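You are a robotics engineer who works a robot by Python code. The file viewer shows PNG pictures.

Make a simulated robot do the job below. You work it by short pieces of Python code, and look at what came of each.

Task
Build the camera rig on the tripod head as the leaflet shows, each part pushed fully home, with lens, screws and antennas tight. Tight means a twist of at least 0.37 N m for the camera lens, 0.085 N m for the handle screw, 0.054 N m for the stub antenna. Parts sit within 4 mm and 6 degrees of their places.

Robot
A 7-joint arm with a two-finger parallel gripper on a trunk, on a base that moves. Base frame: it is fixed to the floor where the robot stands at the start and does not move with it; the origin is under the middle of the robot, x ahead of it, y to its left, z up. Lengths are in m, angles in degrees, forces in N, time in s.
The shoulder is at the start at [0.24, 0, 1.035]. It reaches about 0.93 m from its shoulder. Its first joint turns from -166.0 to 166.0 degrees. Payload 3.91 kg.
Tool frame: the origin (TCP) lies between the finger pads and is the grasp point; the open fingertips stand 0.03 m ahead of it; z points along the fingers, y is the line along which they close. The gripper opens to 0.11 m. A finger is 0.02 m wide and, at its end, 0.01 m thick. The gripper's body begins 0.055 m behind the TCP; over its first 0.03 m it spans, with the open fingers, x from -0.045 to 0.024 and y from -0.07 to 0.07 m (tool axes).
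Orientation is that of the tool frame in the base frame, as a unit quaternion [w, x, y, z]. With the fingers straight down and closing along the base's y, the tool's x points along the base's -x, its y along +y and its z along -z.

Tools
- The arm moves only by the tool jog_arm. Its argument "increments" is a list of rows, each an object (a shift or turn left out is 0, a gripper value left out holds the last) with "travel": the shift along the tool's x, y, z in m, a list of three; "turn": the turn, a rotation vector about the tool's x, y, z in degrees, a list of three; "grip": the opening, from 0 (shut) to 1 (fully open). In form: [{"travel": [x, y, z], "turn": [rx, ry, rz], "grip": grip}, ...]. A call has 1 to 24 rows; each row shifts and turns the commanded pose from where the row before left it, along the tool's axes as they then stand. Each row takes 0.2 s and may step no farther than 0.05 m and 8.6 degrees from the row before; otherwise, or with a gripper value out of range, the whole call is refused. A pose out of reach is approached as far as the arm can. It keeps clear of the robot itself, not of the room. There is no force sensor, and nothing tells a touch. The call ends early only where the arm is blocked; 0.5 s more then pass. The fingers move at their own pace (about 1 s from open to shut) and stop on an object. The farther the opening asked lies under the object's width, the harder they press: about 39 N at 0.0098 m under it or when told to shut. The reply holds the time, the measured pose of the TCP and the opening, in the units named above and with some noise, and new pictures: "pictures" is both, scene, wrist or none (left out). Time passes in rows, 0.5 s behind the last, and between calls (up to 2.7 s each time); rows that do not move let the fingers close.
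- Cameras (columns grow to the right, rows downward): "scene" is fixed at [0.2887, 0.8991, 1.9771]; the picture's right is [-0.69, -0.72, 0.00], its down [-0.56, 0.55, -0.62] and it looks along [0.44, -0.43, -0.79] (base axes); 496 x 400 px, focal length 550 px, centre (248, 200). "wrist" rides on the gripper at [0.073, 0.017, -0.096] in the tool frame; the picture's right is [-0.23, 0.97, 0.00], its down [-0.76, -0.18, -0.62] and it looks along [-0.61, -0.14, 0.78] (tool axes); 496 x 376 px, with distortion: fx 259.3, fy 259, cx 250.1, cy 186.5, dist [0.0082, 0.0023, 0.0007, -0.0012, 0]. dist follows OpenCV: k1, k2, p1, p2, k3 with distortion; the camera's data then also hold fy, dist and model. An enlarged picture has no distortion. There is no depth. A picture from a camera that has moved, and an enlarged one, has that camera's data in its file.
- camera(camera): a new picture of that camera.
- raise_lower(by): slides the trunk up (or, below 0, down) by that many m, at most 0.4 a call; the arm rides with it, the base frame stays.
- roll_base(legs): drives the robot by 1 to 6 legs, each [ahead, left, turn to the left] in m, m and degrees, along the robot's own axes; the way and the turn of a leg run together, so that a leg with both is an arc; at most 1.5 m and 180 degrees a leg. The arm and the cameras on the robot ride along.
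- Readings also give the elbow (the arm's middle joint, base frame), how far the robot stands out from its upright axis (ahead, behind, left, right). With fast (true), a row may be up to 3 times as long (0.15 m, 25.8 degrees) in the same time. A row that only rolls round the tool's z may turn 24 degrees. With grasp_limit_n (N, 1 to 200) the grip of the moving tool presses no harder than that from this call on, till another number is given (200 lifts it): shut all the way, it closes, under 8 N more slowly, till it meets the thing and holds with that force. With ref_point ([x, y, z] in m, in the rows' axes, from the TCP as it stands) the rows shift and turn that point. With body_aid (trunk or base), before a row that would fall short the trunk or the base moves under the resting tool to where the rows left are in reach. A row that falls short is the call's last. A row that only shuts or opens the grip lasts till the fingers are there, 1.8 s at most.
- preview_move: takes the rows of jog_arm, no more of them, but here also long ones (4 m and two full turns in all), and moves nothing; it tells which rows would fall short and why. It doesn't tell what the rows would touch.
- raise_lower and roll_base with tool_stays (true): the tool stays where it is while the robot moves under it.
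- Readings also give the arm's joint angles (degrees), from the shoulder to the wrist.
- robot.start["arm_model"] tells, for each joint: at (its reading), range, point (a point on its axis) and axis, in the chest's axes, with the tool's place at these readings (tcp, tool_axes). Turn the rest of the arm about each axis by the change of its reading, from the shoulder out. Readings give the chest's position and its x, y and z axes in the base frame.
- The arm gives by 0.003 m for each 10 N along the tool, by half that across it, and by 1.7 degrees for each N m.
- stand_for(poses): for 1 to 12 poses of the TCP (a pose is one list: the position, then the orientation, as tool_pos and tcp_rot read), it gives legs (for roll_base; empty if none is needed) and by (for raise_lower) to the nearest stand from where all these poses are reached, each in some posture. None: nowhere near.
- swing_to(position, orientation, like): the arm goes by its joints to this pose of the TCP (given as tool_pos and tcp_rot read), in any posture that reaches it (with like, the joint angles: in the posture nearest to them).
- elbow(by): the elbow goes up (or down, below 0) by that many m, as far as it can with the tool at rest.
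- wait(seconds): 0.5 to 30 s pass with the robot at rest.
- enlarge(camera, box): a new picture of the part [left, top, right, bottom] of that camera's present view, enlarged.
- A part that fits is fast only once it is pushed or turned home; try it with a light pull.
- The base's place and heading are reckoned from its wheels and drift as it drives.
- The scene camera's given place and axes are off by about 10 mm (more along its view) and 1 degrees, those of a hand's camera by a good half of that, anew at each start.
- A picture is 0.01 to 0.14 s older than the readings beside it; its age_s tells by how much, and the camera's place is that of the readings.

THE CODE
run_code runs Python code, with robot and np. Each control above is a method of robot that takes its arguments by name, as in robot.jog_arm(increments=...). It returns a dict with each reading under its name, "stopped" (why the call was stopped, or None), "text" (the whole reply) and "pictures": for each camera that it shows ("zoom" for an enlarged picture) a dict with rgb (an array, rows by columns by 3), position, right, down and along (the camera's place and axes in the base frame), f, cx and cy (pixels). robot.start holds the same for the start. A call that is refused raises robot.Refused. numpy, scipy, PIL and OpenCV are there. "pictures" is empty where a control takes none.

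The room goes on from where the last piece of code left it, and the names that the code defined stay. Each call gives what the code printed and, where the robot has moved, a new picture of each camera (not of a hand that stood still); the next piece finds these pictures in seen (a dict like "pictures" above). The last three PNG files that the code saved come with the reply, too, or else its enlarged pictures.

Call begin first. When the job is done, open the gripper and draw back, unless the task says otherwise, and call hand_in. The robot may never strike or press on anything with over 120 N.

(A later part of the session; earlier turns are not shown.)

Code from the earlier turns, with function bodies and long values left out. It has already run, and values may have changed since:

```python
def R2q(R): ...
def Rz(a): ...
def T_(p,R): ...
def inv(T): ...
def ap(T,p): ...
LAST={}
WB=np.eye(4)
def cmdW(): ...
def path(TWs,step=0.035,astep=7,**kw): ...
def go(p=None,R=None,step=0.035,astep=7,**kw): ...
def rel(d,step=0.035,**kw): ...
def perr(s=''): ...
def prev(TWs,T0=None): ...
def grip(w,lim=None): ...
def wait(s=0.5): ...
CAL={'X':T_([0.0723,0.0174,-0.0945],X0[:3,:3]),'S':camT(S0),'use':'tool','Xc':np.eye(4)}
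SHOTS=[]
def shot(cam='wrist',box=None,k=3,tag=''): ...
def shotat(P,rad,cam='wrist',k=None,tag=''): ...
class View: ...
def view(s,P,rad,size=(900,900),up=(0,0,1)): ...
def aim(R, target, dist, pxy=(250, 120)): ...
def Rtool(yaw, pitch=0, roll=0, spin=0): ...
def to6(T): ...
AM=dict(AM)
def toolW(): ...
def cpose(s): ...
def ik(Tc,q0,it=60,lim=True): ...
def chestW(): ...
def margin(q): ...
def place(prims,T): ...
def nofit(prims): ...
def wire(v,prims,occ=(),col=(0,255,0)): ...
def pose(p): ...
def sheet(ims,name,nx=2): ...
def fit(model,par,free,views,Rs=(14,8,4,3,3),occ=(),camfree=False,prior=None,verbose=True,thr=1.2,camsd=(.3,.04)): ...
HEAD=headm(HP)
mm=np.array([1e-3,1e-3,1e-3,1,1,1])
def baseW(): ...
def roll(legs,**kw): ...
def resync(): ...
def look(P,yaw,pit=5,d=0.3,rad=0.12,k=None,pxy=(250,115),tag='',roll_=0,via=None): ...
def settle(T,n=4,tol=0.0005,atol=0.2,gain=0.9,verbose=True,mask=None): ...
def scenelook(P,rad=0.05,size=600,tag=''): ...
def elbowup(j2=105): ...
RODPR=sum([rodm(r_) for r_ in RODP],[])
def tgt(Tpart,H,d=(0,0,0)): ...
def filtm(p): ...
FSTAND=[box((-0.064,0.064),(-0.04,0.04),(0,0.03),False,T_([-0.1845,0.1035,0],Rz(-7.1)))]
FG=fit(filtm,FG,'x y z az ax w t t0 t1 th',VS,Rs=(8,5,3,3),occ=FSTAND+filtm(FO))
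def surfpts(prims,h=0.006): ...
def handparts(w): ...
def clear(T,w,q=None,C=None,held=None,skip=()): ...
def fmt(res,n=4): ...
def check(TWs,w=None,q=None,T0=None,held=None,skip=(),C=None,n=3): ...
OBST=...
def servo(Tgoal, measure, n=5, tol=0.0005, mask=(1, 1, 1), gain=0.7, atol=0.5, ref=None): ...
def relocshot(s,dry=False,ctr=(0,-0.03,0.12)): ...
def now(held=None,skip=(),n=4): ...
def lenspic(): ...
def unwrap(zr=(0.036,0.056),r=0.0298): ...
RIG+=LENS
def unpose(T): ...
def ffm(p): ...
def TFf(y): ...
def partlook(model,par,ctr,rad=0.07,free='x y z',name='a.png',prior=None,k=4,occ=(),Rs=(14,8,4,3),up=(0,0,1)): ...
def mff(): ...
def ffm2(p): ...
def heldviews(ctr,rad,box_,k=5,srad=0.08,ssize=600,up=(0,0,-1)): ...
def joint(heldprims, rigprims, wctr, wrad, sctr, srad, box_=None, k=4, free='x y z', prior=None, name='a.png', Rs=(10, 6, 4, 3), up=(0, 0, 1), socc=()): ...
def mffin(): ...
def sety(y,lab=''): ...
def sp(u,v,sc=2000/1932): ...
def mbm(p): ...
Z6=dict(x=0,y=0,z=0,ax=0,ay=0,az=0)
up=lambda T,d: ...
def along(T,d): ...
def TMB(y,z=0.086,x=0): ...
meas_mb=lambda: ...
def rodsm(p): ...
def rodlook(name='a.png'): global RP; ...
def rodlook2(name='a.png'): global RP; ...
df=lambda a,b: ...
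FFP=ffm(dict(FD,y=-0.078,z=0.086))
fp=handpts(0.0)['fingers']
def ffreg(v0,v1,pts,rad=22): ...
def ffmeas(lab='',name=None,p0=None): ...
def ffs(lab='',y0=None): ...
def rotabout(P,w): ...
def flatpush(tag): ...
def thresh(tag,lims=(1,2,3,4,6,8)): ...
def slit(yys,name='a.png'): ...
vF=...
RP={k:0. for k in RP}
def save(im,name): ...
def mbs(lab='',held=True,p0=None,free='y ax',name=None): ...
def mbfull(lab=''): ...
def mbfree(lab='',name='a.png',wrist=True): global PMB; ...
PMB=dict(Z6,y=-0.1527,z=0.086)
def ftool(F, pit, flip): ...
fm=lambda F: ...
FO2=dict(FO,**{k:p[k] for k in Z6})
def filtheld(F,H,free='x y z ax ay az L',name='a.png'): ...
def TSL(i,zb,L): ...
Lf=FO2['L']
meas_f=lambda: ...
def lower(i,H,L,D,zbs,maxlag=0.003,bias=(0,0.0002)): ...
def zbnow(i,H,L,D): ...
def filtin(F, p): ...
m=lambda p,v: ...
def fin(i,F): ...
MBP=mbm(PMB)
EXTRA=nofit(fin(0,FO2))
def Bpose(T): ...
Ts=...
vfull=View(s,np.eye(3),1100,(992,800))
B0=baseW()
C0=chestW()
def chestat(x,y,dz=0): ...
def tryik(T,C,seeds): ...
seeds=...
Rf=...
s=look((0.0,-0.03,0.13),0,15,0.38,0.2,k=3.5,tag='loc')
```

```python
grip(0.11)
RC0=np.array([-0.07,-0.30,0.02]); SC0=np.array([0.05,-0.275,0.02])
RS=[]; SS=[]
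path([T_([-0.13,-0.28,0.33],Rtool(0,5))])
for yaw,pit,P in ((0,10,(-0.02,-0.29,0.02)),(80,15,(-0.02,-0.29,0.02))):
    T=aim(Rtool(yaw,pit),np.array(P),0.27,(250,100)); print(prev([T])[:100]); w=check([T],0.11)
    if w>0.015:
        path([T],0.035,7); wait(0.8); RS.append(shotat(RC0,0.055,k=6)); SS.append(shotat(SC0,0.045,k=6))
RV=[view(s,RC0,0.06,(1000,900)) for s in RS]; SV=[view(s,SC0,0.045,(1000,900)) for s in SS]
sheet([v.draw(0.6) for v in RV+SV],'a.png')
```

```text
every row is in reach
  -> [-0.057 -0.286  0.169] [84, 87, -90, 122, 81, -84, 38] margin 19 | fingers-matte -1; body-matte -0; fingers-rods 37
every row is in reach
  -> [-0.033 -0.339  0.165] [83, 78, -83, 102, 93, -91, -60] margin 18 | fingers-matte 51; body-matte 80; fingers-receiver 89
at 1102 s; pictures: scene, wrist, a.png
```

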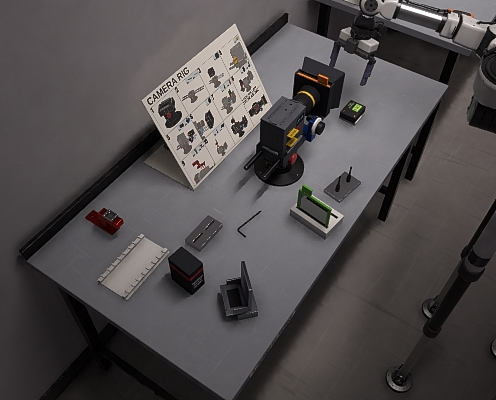

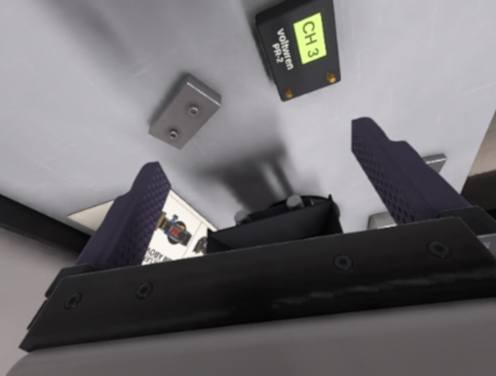

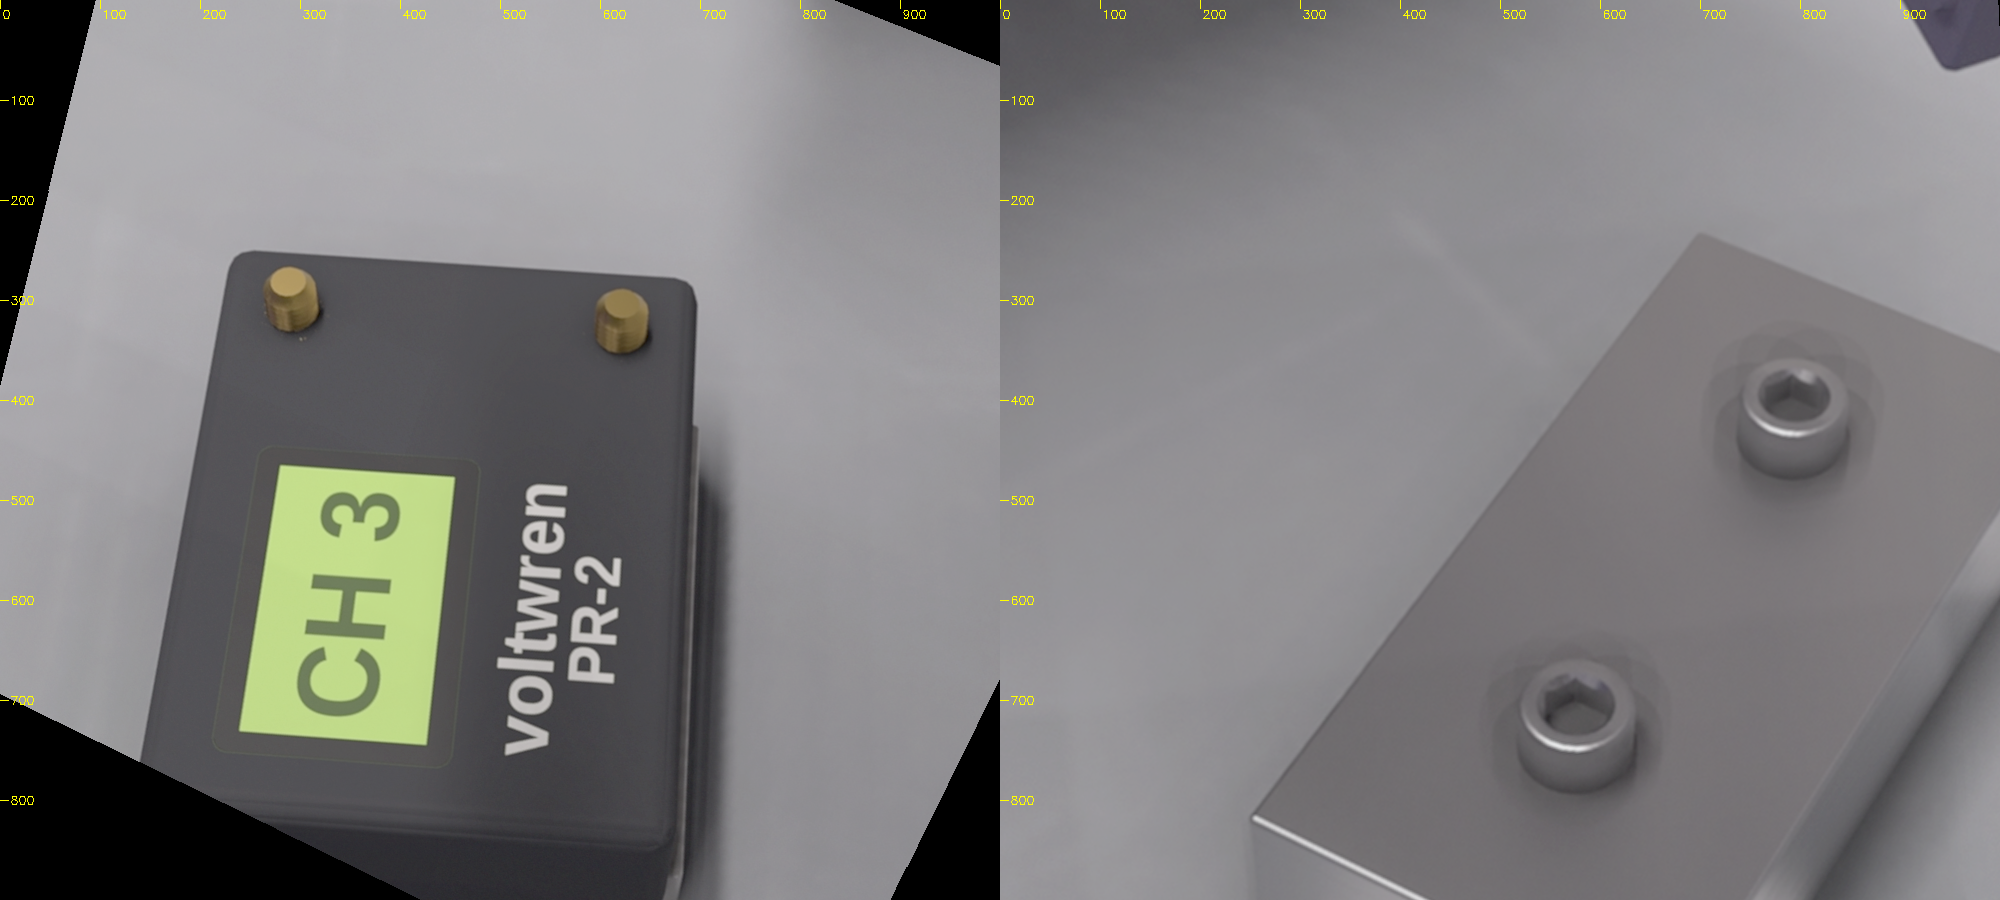

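```python
for k in ('receiver','screws'): q=OBST[k][0]; print(k,ap(q['T'],q['lo']),ap(q['T'],q['hi']))
def Tfront(x,y,z,pit=56,yaw=90):
    R=Rtool(yaw,pit); return T_(np.array([x,y,z])-R@np.array([-0.01,0,0.03]),R)   # by the tip's upper corner
Tv=Tfront(0.0,-0.245,0.105,52)
seq=[T_([-0.01,-0.32,0.17],Rtool(90,35)),Tv]; t=prev(seq); print(t); w=check(seq+[Tfront(-0.03,-0.225,0.096),Tfront(-0.03,-0.215,0.096),Tfront(0.0,-0.235,0.096),Tfront(0.03,-0.215,0.096)],0.0,n=5)
assert t.startswith('every')
grip(0.0,200); path(seq[:1],0.025,5); now(); path(seq[1:],0.015,4); wait(0.8); now()
def frontlook(name='a.png',rp0=None):
    global RP
    s=shot('wrist',box=[130,40,370,200],k=5); vw=view(s,[0,-0.205,0.10],0.062,(1900,800))
    def m(p):
        return place(rodsm(p)+mbm(PMB)+nofit(HEAD+RIG+FFP),T_([p['cx'],0,p['cz']],np.eye(3)))
    p=fit(m,dict(RP,cx=0,cz=0),'ex0 ez0 ex1 ez1 cx cz',[vw],Rs=(24,14,8,5,4),prior={k:2 for k in RP}); RP={k:p[k] for k in RP}
    sheet([vw.draw(0.45,wire(vw,m(p))),vw.draw(0.45)],name,1); return p
RP={k:0. for k in RP}; p=frontlook()
```

```text
receiver [-0.11  -0.345  0.   ] [-0.035 -0.255  0.045]
screws [ 0.   -0.33  0.  ] [ 0.1  -0.23  0.03]
every row is in reach
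  -> [-0.01 -0.32  0.17] [78, 72, -78, 89, 106, -94, -77] margin 21 | body-matte 89; arm-matte 123; arm-receiver 198; arm-lens 201; arm-rods 204
  -> [-0.    -0.275  0.116] [76, 61, -79, 83, 112, -91, -83] margin 22 | fingers-matte 24; fingers-rods 33; fingers-receiver 51; fingers-screws 59; cam-receiver 76
  -> [-0.03  -0.255  0.104] [81, 57, -81, 89, 112, -91, -82] margin 24 | fingers-rods 10; fingers-matte 11; fingers-receiver 39; cam-receiver 47; fingers-screws 53
  -> [-0.03  -0.245  0.104] [81, 56, -81, 91, 112, -90, -81] margin 25 | fingers-rods -0; fingers-matte 6; cam-receiver 39; fingers-receiver 45; fingers-screws 53
  -> [-0.    -0.265  0.104] [75, 59, -79, 82, 113, -91, -85] margin 24 | fingers-rods 10; fingers-matte 11; fingers-receiver 40; cam-receiver 47; fingers-screws 49
  -> [ 0.03  -0.245  0.104] [70, 60, -78, 77, 114, -89, -85] margin 25 | fingers-rods -0; fingers-matte 6; cam-receiver 46; fingers-screws 49; fingers-receiver 55
   now J [78, 72, -78, 90, 106, -94, -77] arm-matte 136; arm-receiver 198; arm-rods 208; arm-lens 212
   now J [76, 61, -79, 83, 112, -91, -83] fingers-matte 24; fingers-rods 32; fingers-receiver 52; fingers-screws 60
fit n [75] med px 0.52 ex0=1.85(0.06) ez0=0.31(0.07) ex1=2.22(0.08) ez1=0.42(0.12) cx=-0.52(0.05) cz=0.30(0.06)
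at 1107 s; pictures: scene, wrist, a.png
```

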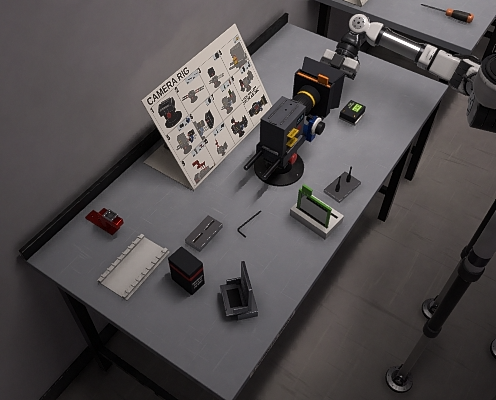

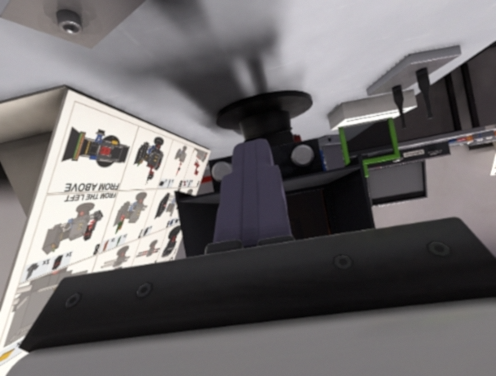

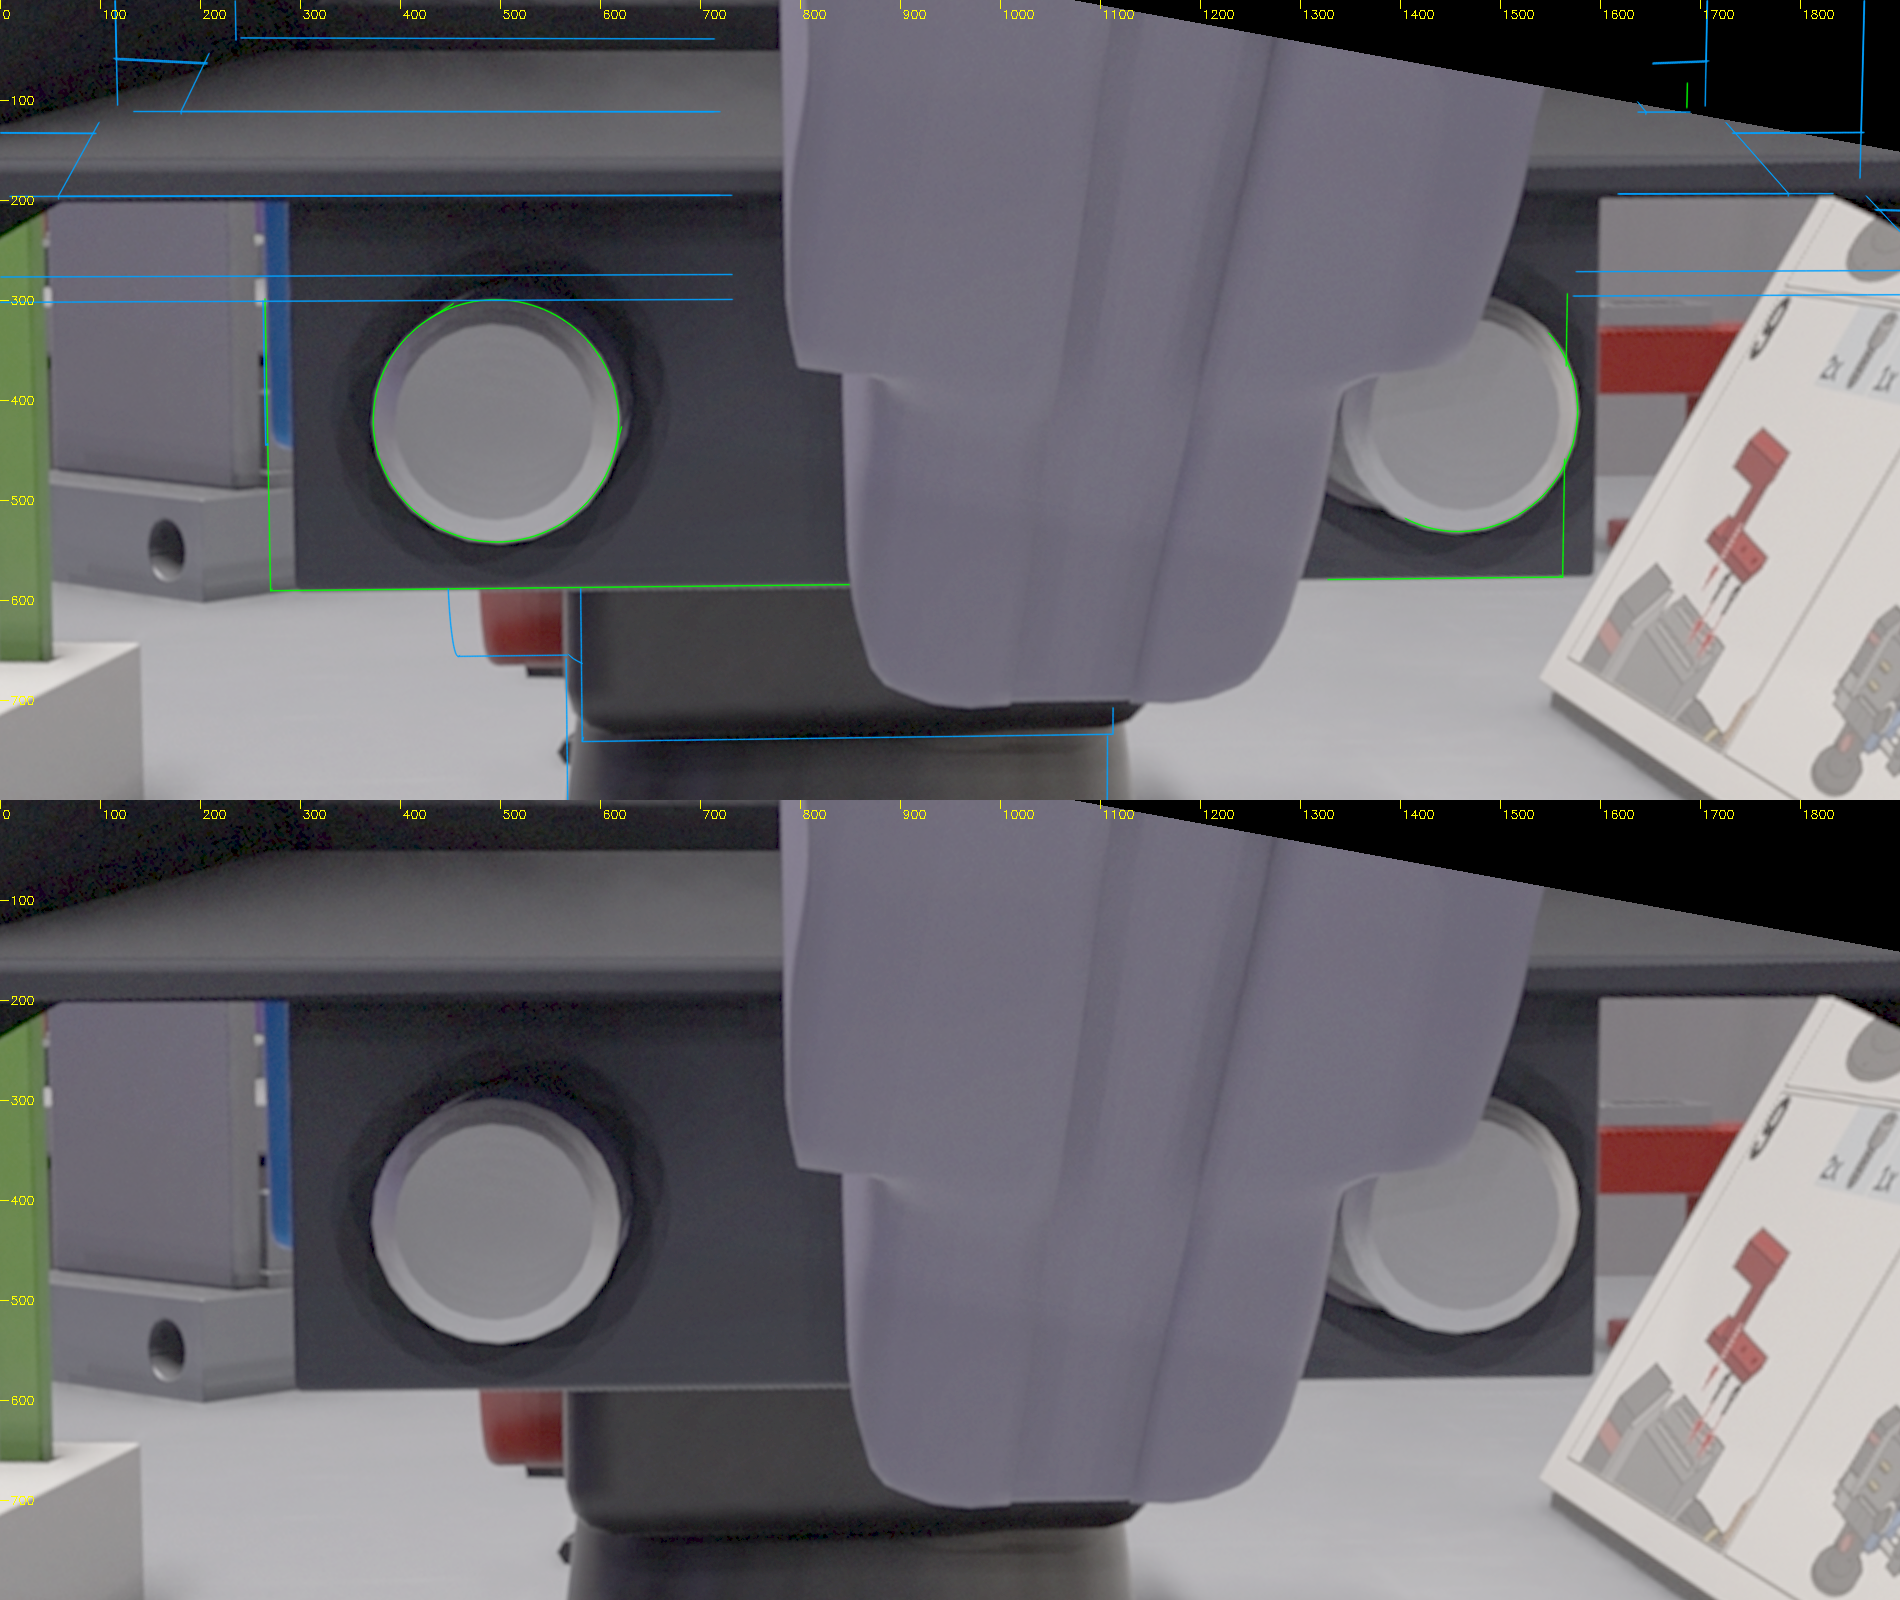

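```python
def refit_front():
    s=SHOTS[-1]; vw=view(s,[0,-0.205,0.10],0.062,(1900,800))
    m=lambda p: place(rodsm(p)+mbm(PMB)[:2]+nofit(HEAD+RIG+FFP),T_([p['cx'],0,p['cz']],np.eye(3)))
    return fit(m,dict({k:0. for k in RP},cx=0.0014,cz=0.0003),'ex0 ez0 ex1 ez1 cx cz',[vw],Rs=(14,8,5,4),prior={k:2 for k in RP})
p=refit_front(); cx,cz=p['cx'],p['cz']
ffs('before'); vb0=ffs.v; w0=scenelook((0,-0.165,0.19),0.08,660)
def pushrod(x):
    T0=Tfront(x+cx,-0.2215,0.0995+cz); path([Tfront(x+cx,-0.228,0.0995+cz),T0],0.008,3); wait(0.5); settle(T0,2,0.001,0.5); e0=cmdW()[1,3]-toolW()[1,3]
    rel([0,0.003,0],0.002)
    for i in range(10):
        rel([0,0.0013,0],0.002); wait(0.5); ffs('  rod %+.2f step %d'%(x,i))
        if cmdW()[1,3]-toolW()[1,3]-e0>0.0045: break
    rel([0,-0.014,0],0.003); wait(0.5); ffs('  free')
pushrod(-0.03); vb1=ffs.v; w1=scenelook((0,-0.165,0.19),0.08,660)
pushrod(0.03); vb2=ffs.v; w2=scenelook((0,-0.165,0.19),0.08,660)
path([Tv],0.01,3); wait(0.8); shot('wrist',box=[130,40,370,200],k=5); p=refit_front()
sheet([df(vb0,vb1),df(vb1,vb2),df(vF,vb2),df(w0,w1),df(w1,w2),w2.draw(0.5)],'a.png',3)
```

```text
fit n [94] med px 0.50 ex0=0.20(0.05) ez0=0.92(0.06) ex1=0.54(0.06) ez1=1.04(0.11) cx=1.12(0.04) cz=-0.30(0.05)
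before FF y -79.01 ay -0.94 | tool y -275.0 lag 0.2 w 0.0
settled 1 [-0.3   0.29 -0.55] [-0.17  0.18  0.15]
  rod -0.03 step 0 FF y -78.99 ay -0.94 | tool y -249.7 lag 3.0 w 0.0
  rod -0.03 step 1 FF y -78.99 ay -0.95 | tool y -247.0 lag 1.7 w 0.0
  rod -0.03 step 2 FF y -78.99 ay -0.94 | tool y -246.6 lag 2.6 w 0.0
  rod -0.03 step 3 FF y -78.99 ay -0.93 | tool y -246.2 lag 3.5 w 0.0
  rod -0.03 step 4 FF y -79.00 ay -0.92 | tool y -246.3 lag 4.9 w 0.0
  rod -0.03 step 5 FF y -78.99 ay -0.94 | tool y -246.4 lag 6.2 w 0.0
  free FF y -78.99 ay -0.95 | tool y -254.4 lag 0.3 w 0.0
settled 1 [ 0.04  0.11 -0.52] [ 0.1  -0.19  0.15]
  rod +0.03 step 0 FF y -79.00 ay -0.94 | tool y -247.3 lag 1.4 w 0.0
  rod +0.03 step 1 FF y -79.01 ay -0.94 | tool y -246.9 lag 2.3 w 0.0
  rod +0.03 step 2 FF y -79.00 ay -0.95 | tool y -246.8 lag 3.5 w 0.0
  rod +0.03 step 3 FF y -79.02 ay -0.93 | tool y -246.2 lag 4.2 w 0.0
  rod +0.03 step 4 FF y -79.02 ay -0.94 | tool y -246.0 lag 5.3 w 0.0
  rod +0.03 step 5 FF y -79.03 ay -0.96 | tool y -246.3 lag 6.9 w 0.0
  free FF y -79.02 ay -0.93 | tool y -253.7 lag 0.3 w 0.0
fit n [125] med px 0.79 ex0=1.14(0.07) ez0=-0.37(0.06) ex1=1.39(0.08) ez1=-1.08(0.18) cx=0.21(0.03) cz=0.32(0.03)
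at 1132 s; pictures: scene, wrist, a.png
```

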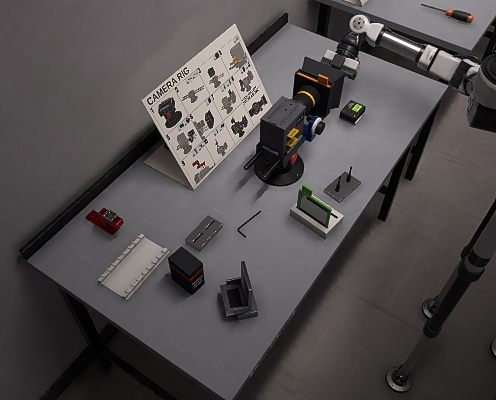

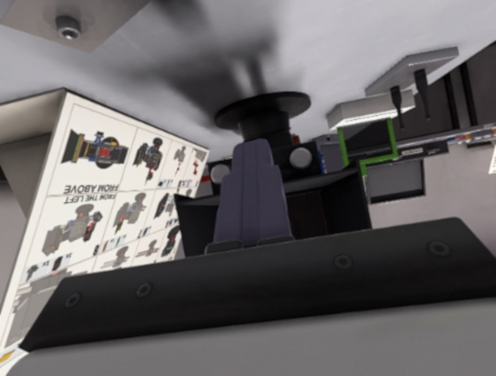

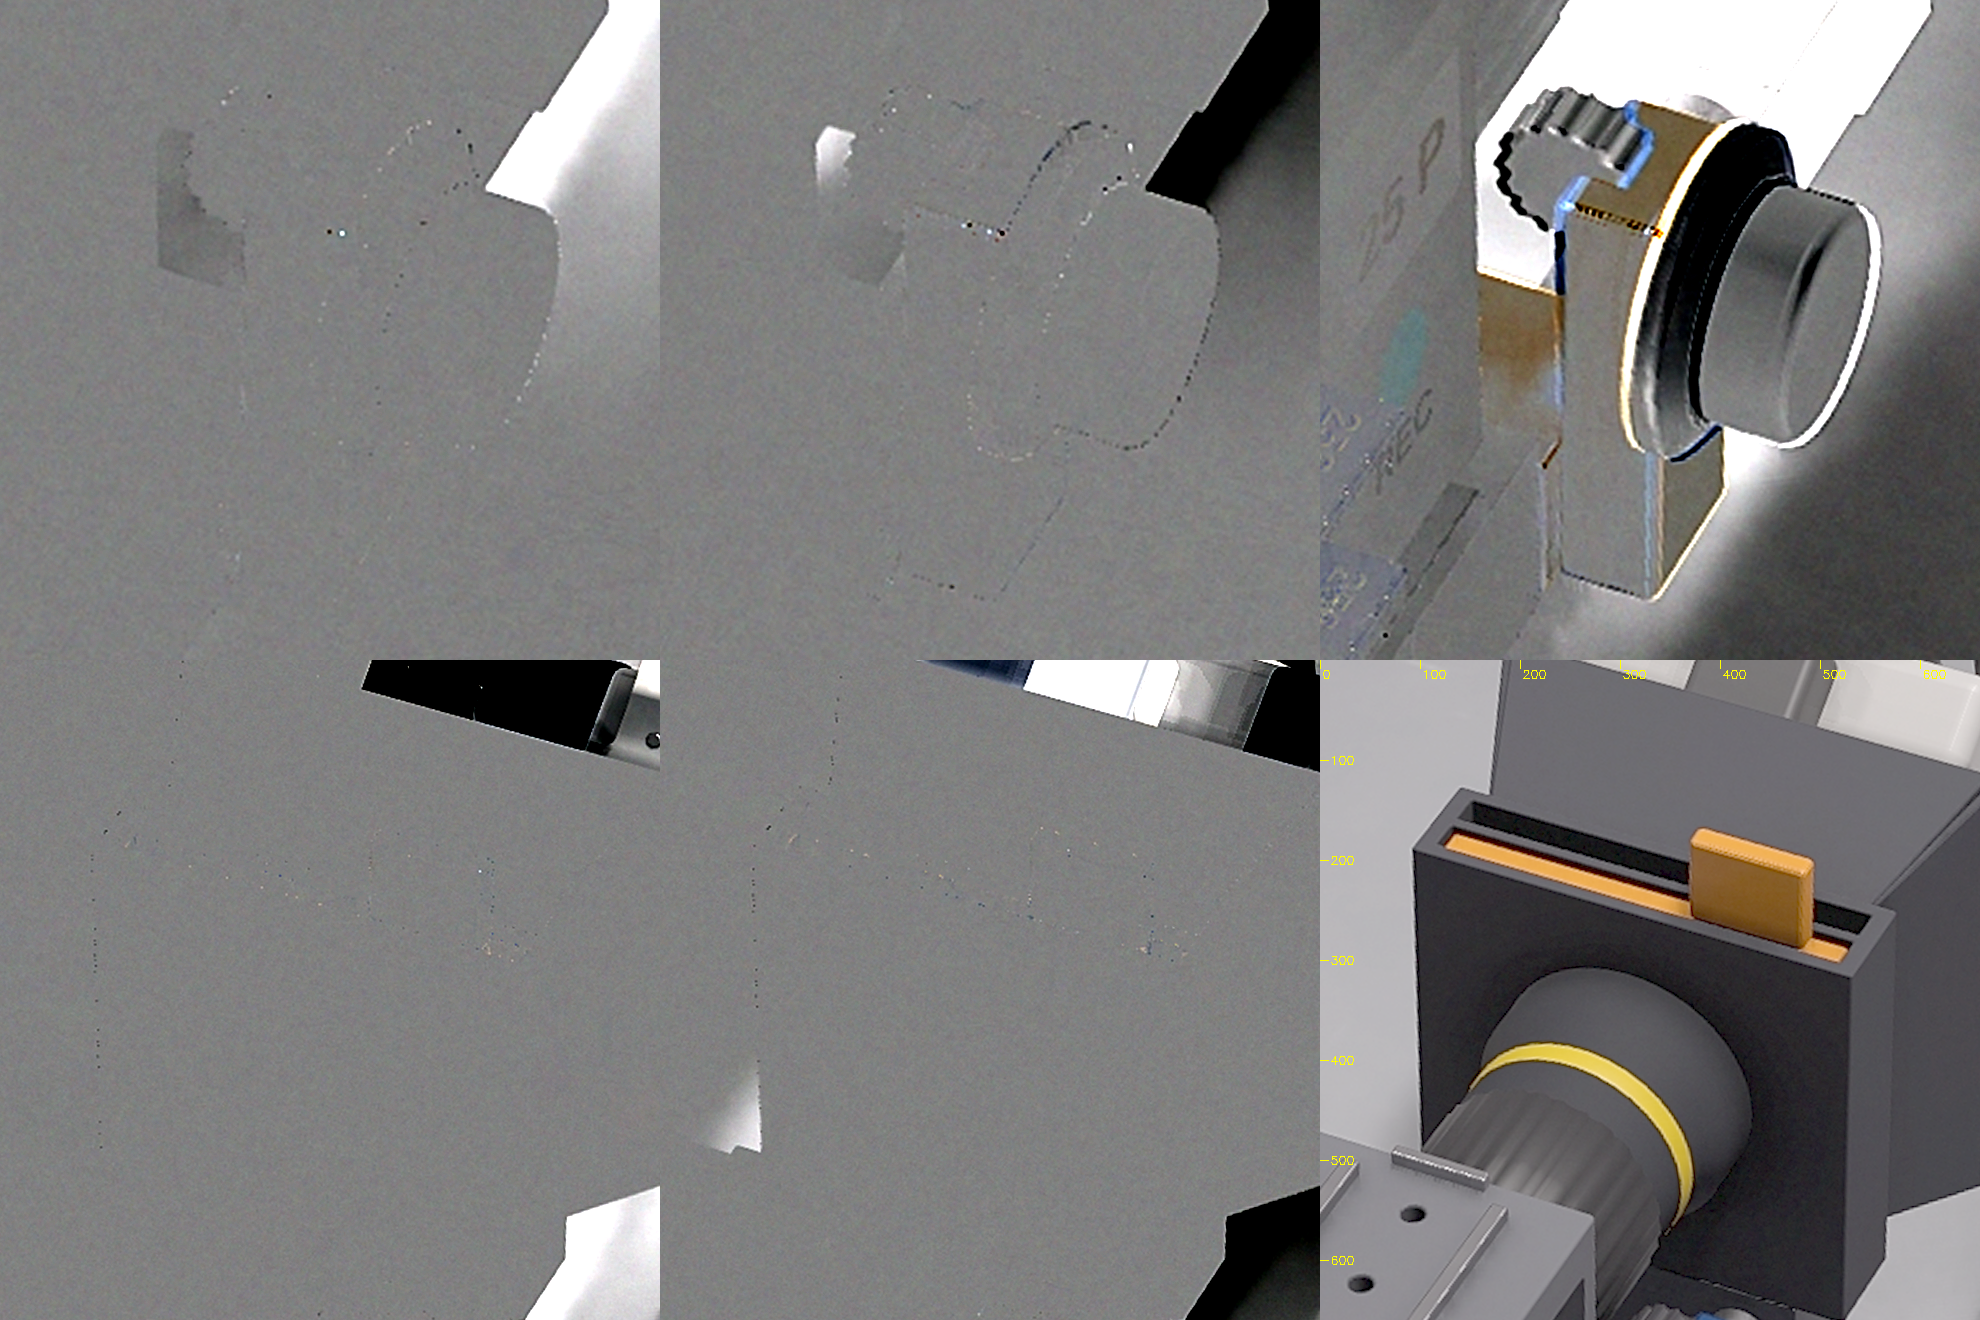

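```python
ffx=vb2
path([T_([-0.01,-0.32,0.17],Rtool(90,35))],0.02,5); path([T_([-0.01,-0.30,0.31],Rtool(60,5))],0.03,7); elbowup(100)
Cw=chestW(); q0=np.array(LAST['joint angles'],float); res=[]; OBST['ff']=FFP[1:]
for yaw in (-20,-10,0,10,60,75,90,105):
  for a_,b_ in ([(p_,r_) for p_ in (-20,-26,-32) for r_ in (-20,-14,-8,0)] if yaw<30 else [(p_,r_) for p_ in (-15,-8,0,8) for r_ in (25,32,40)]):
        R=Rtool(yaw,a_,b_); P=fp@R.T
        Q=P.copy(); dist=lambda d: np.hypot(P[:,0]+d[0]-0.03,P[:,2]+d[2]-0.099).min()-0.0075
        tip=P[fp[:,2]>0.029]; kx=np.argmin(tip[:,0]-tip[:,1]*1.0); d=np.array([0.029-tip[kx,0],0,0.111-tip[kx,2]])
        while dist(d)<0.0025: d[2]+=0.0005
        m_=(P[:,2]+d[2]<0.113)&(P[:,0]+d[0]<0.0445)
        if m_.sum()==0: continue
        j=np.argmax(np.where(m_,P[:,1],-9)); d[1]=-0.096-P[j,1]; T=T_(d,R); cxx=P[j,0]+d[0]
        q,e=ik(inv(Cw)@T,q0,lim=False); r=[x for x in clear(T,0.0,q) if x[2]!='rods']
        res.append((min(r[0][0],margin(q)*0.001 if e<1e-3 else -1),yaw,a_,b_,round(cxx,4),round(P[j,2]+d[2],4),q.round().tolist(),fmt(r,4),T))
OBST['ff']=FFP
res.sort(key=lambda a:-a[0])
for r in res[:12]: print(r[1:8])
```

```text
J [75.2, 100.7, -80.2, 101.9, 105.2, -92.8, -31.2] elbow [-0.3468 -0.4589  0.4581]
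(10, -32, 0, np.float64(0.0442), np.float64(0.1061), [28.0, 92.0, -107.0, 66.0, 113.0, -104.0, 26.0], 'body-matte 15; body-body 15; fingers-lens 24; cam-body 24')
(90, -8, 25, np.float64(0.0337), np.float64(0.1128), [32.0, 90.0, -101.0, 74.0, 105.0, -103.0, -46.0], 'body-lens 11; fingers-lens 11; body-body 12; cam-matte 13')
(105, 0, 25, np.float64(0.0443), np.float64(0.1036), [33.0, 89.0, -100.0, 74.0, 103.0, -103.0, -63.0], 'fingers-lens 10; body-lens 11; body-body 12; cam-matte 15')
(0, -32, -8, np.float64(0.043), np.float64(0.1112), [27.0, 93.0, -108.0, 66.0, 113.0, -105.0, 35.0], 'body-matte 10; cam-body 17; body-body 20; fingers-lens 25')
(10, -32, -8, np.float64(0.0426), np.float64(0.1112), [26.0, 93.0, -109.0, 67.0, 109.0, -106.0, 27.0], 'body-body 9; cam-body 17; body-matte 19; fingers-lens 22')
(0, -32, -14, np.float64(0.0429), np.float64(0.1111), [24.0, 93.0, -110.0, 65.0, 110.0, -107.0, 35.0], 'cam-body 12; body-matte 14; body-body 16; fingers-body 23')
(105, -8, 25, np.float64(0.0442), np.float64(0.1116), [31.0, 91.0, -102.0, 76.0, 100.0, -104.0, -58.0], 'body-lens 7; body-body 9; fingers-lens 9; cam-matte 18')
(90, -8, 32, np.float64(0.0339), np.float64(0.1127), [28.0, 89.0, -102.0, 65.0, 108.0, -109.0, -50.0], 'body-body 12; cam-matte 16; fingers-lens 17; body-lens 18')
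(10, -26, 0, np.float64(0.0432), np.float64(0.104), [32.0, 93.0, -105.0, 73.0, 110.0, -99.0, 29.0], 'body-matte 6; body-body 6; fingers-lens 19; body-lens 24')
(105, 0, 32, np.float64(0.0442), np.float64(0.1107), [28.0, 88.0, -101.0, 66.0, 106.0, -109.0, -66.0], 'fingers-lens 16; body-lens 18; body-matte 20; body-body 23')
(-10, -26, -20, np.float64(0.0342), np.float64(0.1123), [26.0, 95.0, -110.0, 70.0, 108.0, -105.0, 47.0], 'cam-body 6; body-matte 12; body-body 18; fingers-lens 20')
(105, 8, 32, np.float64(0.043), np.float64(0.1028), [30.0, 86.0, -99.0, 64.0, 108.0, -109.0, -71.0], 'body-matte 6; fingers-lens 18; body-lens 20; fingers-matte 27')
at 1136 s; pictures: scene, wrist
```

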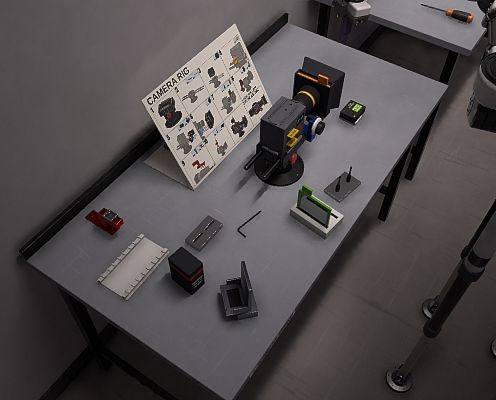

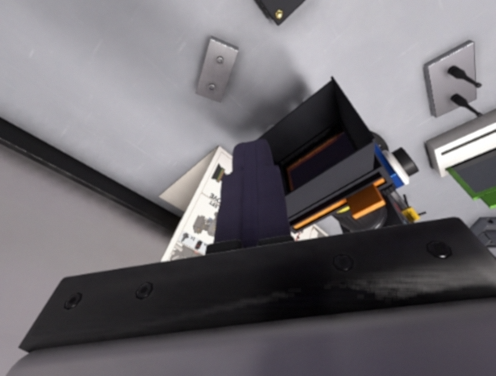

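```python
FFPOSES=res[:10]
GG=ftool(FG,-6,False); Tg=pose(dict(FG,ax=0))@GG
seq=[T_([-0.13,-0.22,0.33],Rtool(20,0)),T_([-0.16,0.05,0.30],Tg[:3,:3]),up(Tg,0.05)]; t=prev(seq+[Tg,up(Tg,0.13)]); print(t); w=check(seq+[Tg],0.03,n=4)
assert t.startswith('every') and w>0.005
path(seq[:1]); grip(0.03); path(seq[1:]); wait(0.8); perr(); now()
s=shotat(np.array([-0.18,0.125,0.09]),0.09,k=4); vw=view(s,[-0.18,0.125,0.09],0.085,(1000,900)); vs=scenelook((-0.18,0.125,0.075),0.09,900)
hand=nofit(place([q for n in handparts(LAST['gripper_width']).values() for q in n],toolW()))
FG['L']=Lf
m=lambda p,v: fm(FG)(p)+nofit(FSTAND)+(hand if v is vs else [])
p=fit(m,{k:FG[k] for k in Z6},'x y z az ax',[vw,vs],Rs=(18,10,6,4,3),camfree=True,camsd=(1.0,0.05))
print(fit.dc[0].round(2)); sheet([v.draw(0.55,wire(v,m(p,v))) for v in (vw,vs)],'a.png')
Dw=(s['WB']@s['tool']@CAL['X'])@inv(cpose(s)); print((to6(Dw)/mm).round(2))
```

```text
every row is in reach
  -> [-0.13 -0.22  0.33] [84, 111, -74, 127, 116, -89, 25] margin 13 | fingers-matte 56; arm-matte 177; arm-lens 237; arm-body 264
  -> [-0.16  0.05  0.3 ] [41, 125, -88, 125, 127, -73, 85] margin -1 | arm-matte 184; arm-body 195; arm-cards 222; arm-lens 234
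  -> [-0.151  0.122  0.195] [21, 118, -106, 120, 116, -63, 95] margin -1 | fingers-filters 34; body-body 82; arm-body 116; arm-cards 142
  -> [-0.151  0.122  0.145] [18, 114, -112, 119, 110, -59, 97] margin 7 | fingers-filters 12; body-filters 67; body-body 71; body-cards 76
 pos [-0.1502  0.1185  0.1926] err mm [ 0.9 -3.1 -2.7] deg [-0.07  0.29 -0.02] w 0.0298 J [25, 101, -95, 120, 103, -80, 100]
   now J [25, 101, -95, 120, 103, -80, 100] fingers-filters 31; body-body 79; arm-body 113; arm-cards 138
fit n [141, 195] med px 0.48 x=-183.12(0.23) y=125.87(0.55) z=109.00(0.71) az=-7.43(0.09) ax=0.18(0.11)
[ 0.08  0.75  0.56 -0.01 -0.01  0.01]
[-1.1  -0.86  0.1  -0.03  0.04 -0.07]
at 1142 s; pictures: scene, wrist, a.png
```

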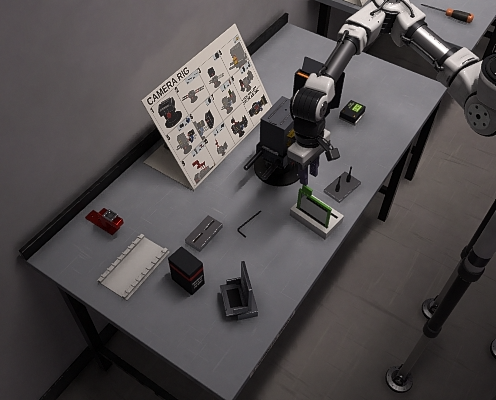

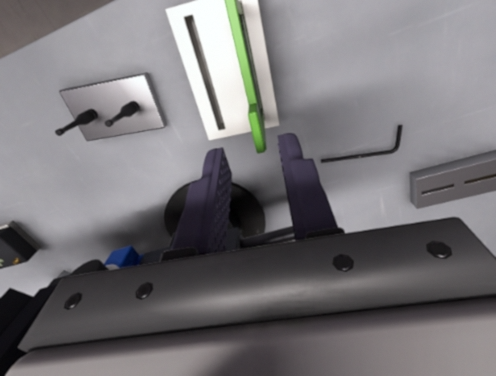

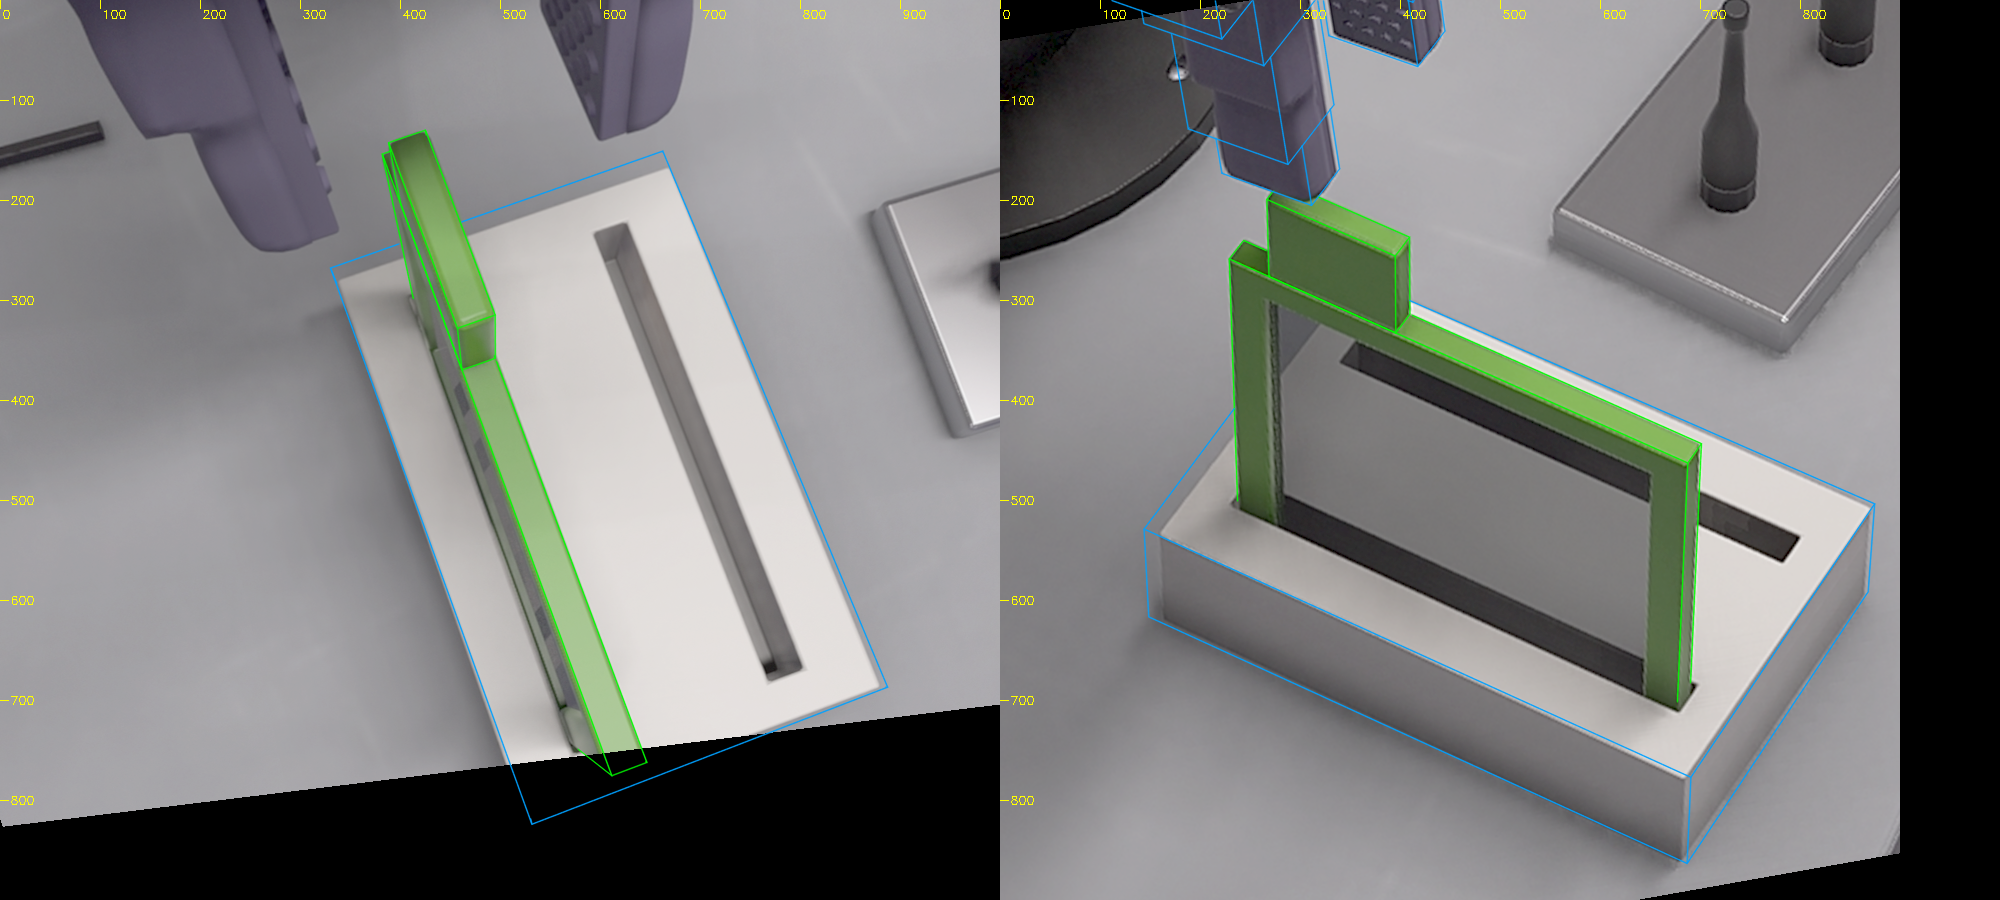

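```python
FG2=dict(FG,**{k:p[k] for k in Z6}); Tg=Dw@pose(FG2)@GG
path([Tg],0.015); wait(0.5); settle(Tg,3,0.0006,0.3)
print(grip(0.011)); print(grip(0.0,200)); wait(0.6); perr()
GH=inv(toolW())@Dw@pose(FG2)
rel([0,0,0.012],0.004); rel([0,0,0.028],0.007); perr(); rel([0,0,0.07],0.02); wait(0.6); perr()
OBST['filters']=FSTAND
GH=filtheld(FG2,GH,'x y z ax ay az',name='b.png'); FG2['L']=Lf; print((to6(GH@GG)/mm).round(2))
FGP=filtm(dict(FG2,**Z6)); heldg=surfpts(place(FGP,GH))
TM=pose(dict(PMB,ax=0,ay=0,az=0)); RIGF=HEAD+RODPR+RIG+nofit(FFP)+MBP
seq=[tgt(T_([-0.15,0.05,0.36],Rz(-4)),GH),tgt(T_([-0.10,-0.15,0.37],Rz(0)),GH),tgt(TSL(1,0.04,Lf),GH),tgt(TSL(1,0.006,Lf),GH)]
t=prev(seq); print(t); wmin=check(seq,held=heldg,n=3)
assert t.startswith('every') and wmin>0.003
path(seq[:3],0.025); wait(0.6); perr()
FP_,FH_=FGP,GH
meas_f=lambda: joint(place(FP_,FH_),RIGF+EXTRA,(0.0,-0.17,0.225),0.08,(0,-0.165,0.25),0.09,box_=(130,0,380,200),k=4,free='x y z ax ay az',Rs=(12,8,5,3,3))
D=servo(tgt(TSL(1,0.030,Lf),GH),meas_f,2,0.001,(1,1,0),0.7,0.4,ap(GH,[0,0,-Lf]))
```

```text
settled 3 [-0.14 -0.28 -0.86] [-0.08  0.18  0.33]
0.0109
0.0052
 pos [-0.1527  0.1212  0.146 ] err mm [ 0.4 -1.7 -1.1] deg [-0.16 -0.02 -0.1 ] w 0.0052 J [24, 97, -100, 120, 97, -76, 102]
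 pos [-0.1532  0.1231  0.1865] err mm [-0.1  0.2 -0.6] deg [-0.16 -0.08 -0.07] w 0.0052 J [24, 100, -95, 120, 102, -79, 102]
 pos [-0.1537  0.1206  0.2553] err mm [-0.6 -2.3 -1.9] deg [-0.15 -0.04 -0.08] w 0.0052 J [26, 105, -87, 119, 111, -84, 100]
fit n [108, 176] med px 0.65 x=0.64(0.21) y=0.01(0.07) z=-0.25(0.58) ax=0.09(0.06) ay=-0.03(0.07) az=0.10(0.08) sx=0.09(0.23) sy=1.10(0.52) sz=0.11(0.67)
[-0.36 -0.14  0.7  -0.14 -0.03 -0.23]
every row is in reach
  -> [-0.119  0.048  0.397] [37, 112, -71, 111, 123, -100, 85] margin 12 | held-body 68; held-cards 70; arm-body 173
  -> [-0.069 -0.15   0.407] [59, 104, -65, 107, 117, -112, 57] margin 3 | held-matte 22; held-body 55; arm-matte 250
  -> [ 0.03  -0.171  0.403] [50, 104, -72, 87, 108, -113, 43] margin 2 | held-matte 18; held-lens 61; arm-matte 247
  -> [ 0.03  -0.171  0.369] [51, 101, -73, 90, 106, -111, 44] margin 3 | held-matte 5; held-lens 30; held-body 111
 pos [ 0.028  -0.1725  0.4017] err mm [-2.5 -1.2 -1.2] deg [-0.12  0.12 -0.06] w 0.0052 J [52, 109, -77, 87, 113, -108, 42]
fit n [344, 371] med px 0.38 x=-0.49(0.05) y=0.66(0.06) z=-0.39(0.13) ax=-0.15(0.06) ay=0.04(0.03) az=-0.16(0.04) sx=-0.04(0.13) sy=0.16(0.26) sz=-0.32(0.24)
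  servo 0 err mm [ 3.31  0.71 -8.51] [ 0.27 -0.16  0.22]
fit n [337, 375] med px 0.37 x=-0.17(0.06) y=0.93(0.06) z=-0.61(0.14) ax=-0.01(0.06) ay=0.08(0.04) az=-0.20(0.04) sx=-0.06(0.13) sy=0.17(0.26) sz=-0.31(0.24)
  servo 1 err mm [-1.73 -0.19  0.15] [ 0.15 -0.2   0.22]
fit n [268, 377] med px 0.34 x=0.39(0.07) y=1.04(0.07) z=-0.14(0.16) ax=0.09(0.09) ay=0.10(0.04) az=-0.16(0.05) sx=-0.05(0.13) sy=0.17(0.26) sz=-0.31(0.24)
  servo 2 err mm [-1.78  0.12  0.67] [-0.2   0.23 -0.29]
at 1160 s; pictures: scene, wrist, b.png, a.png
```

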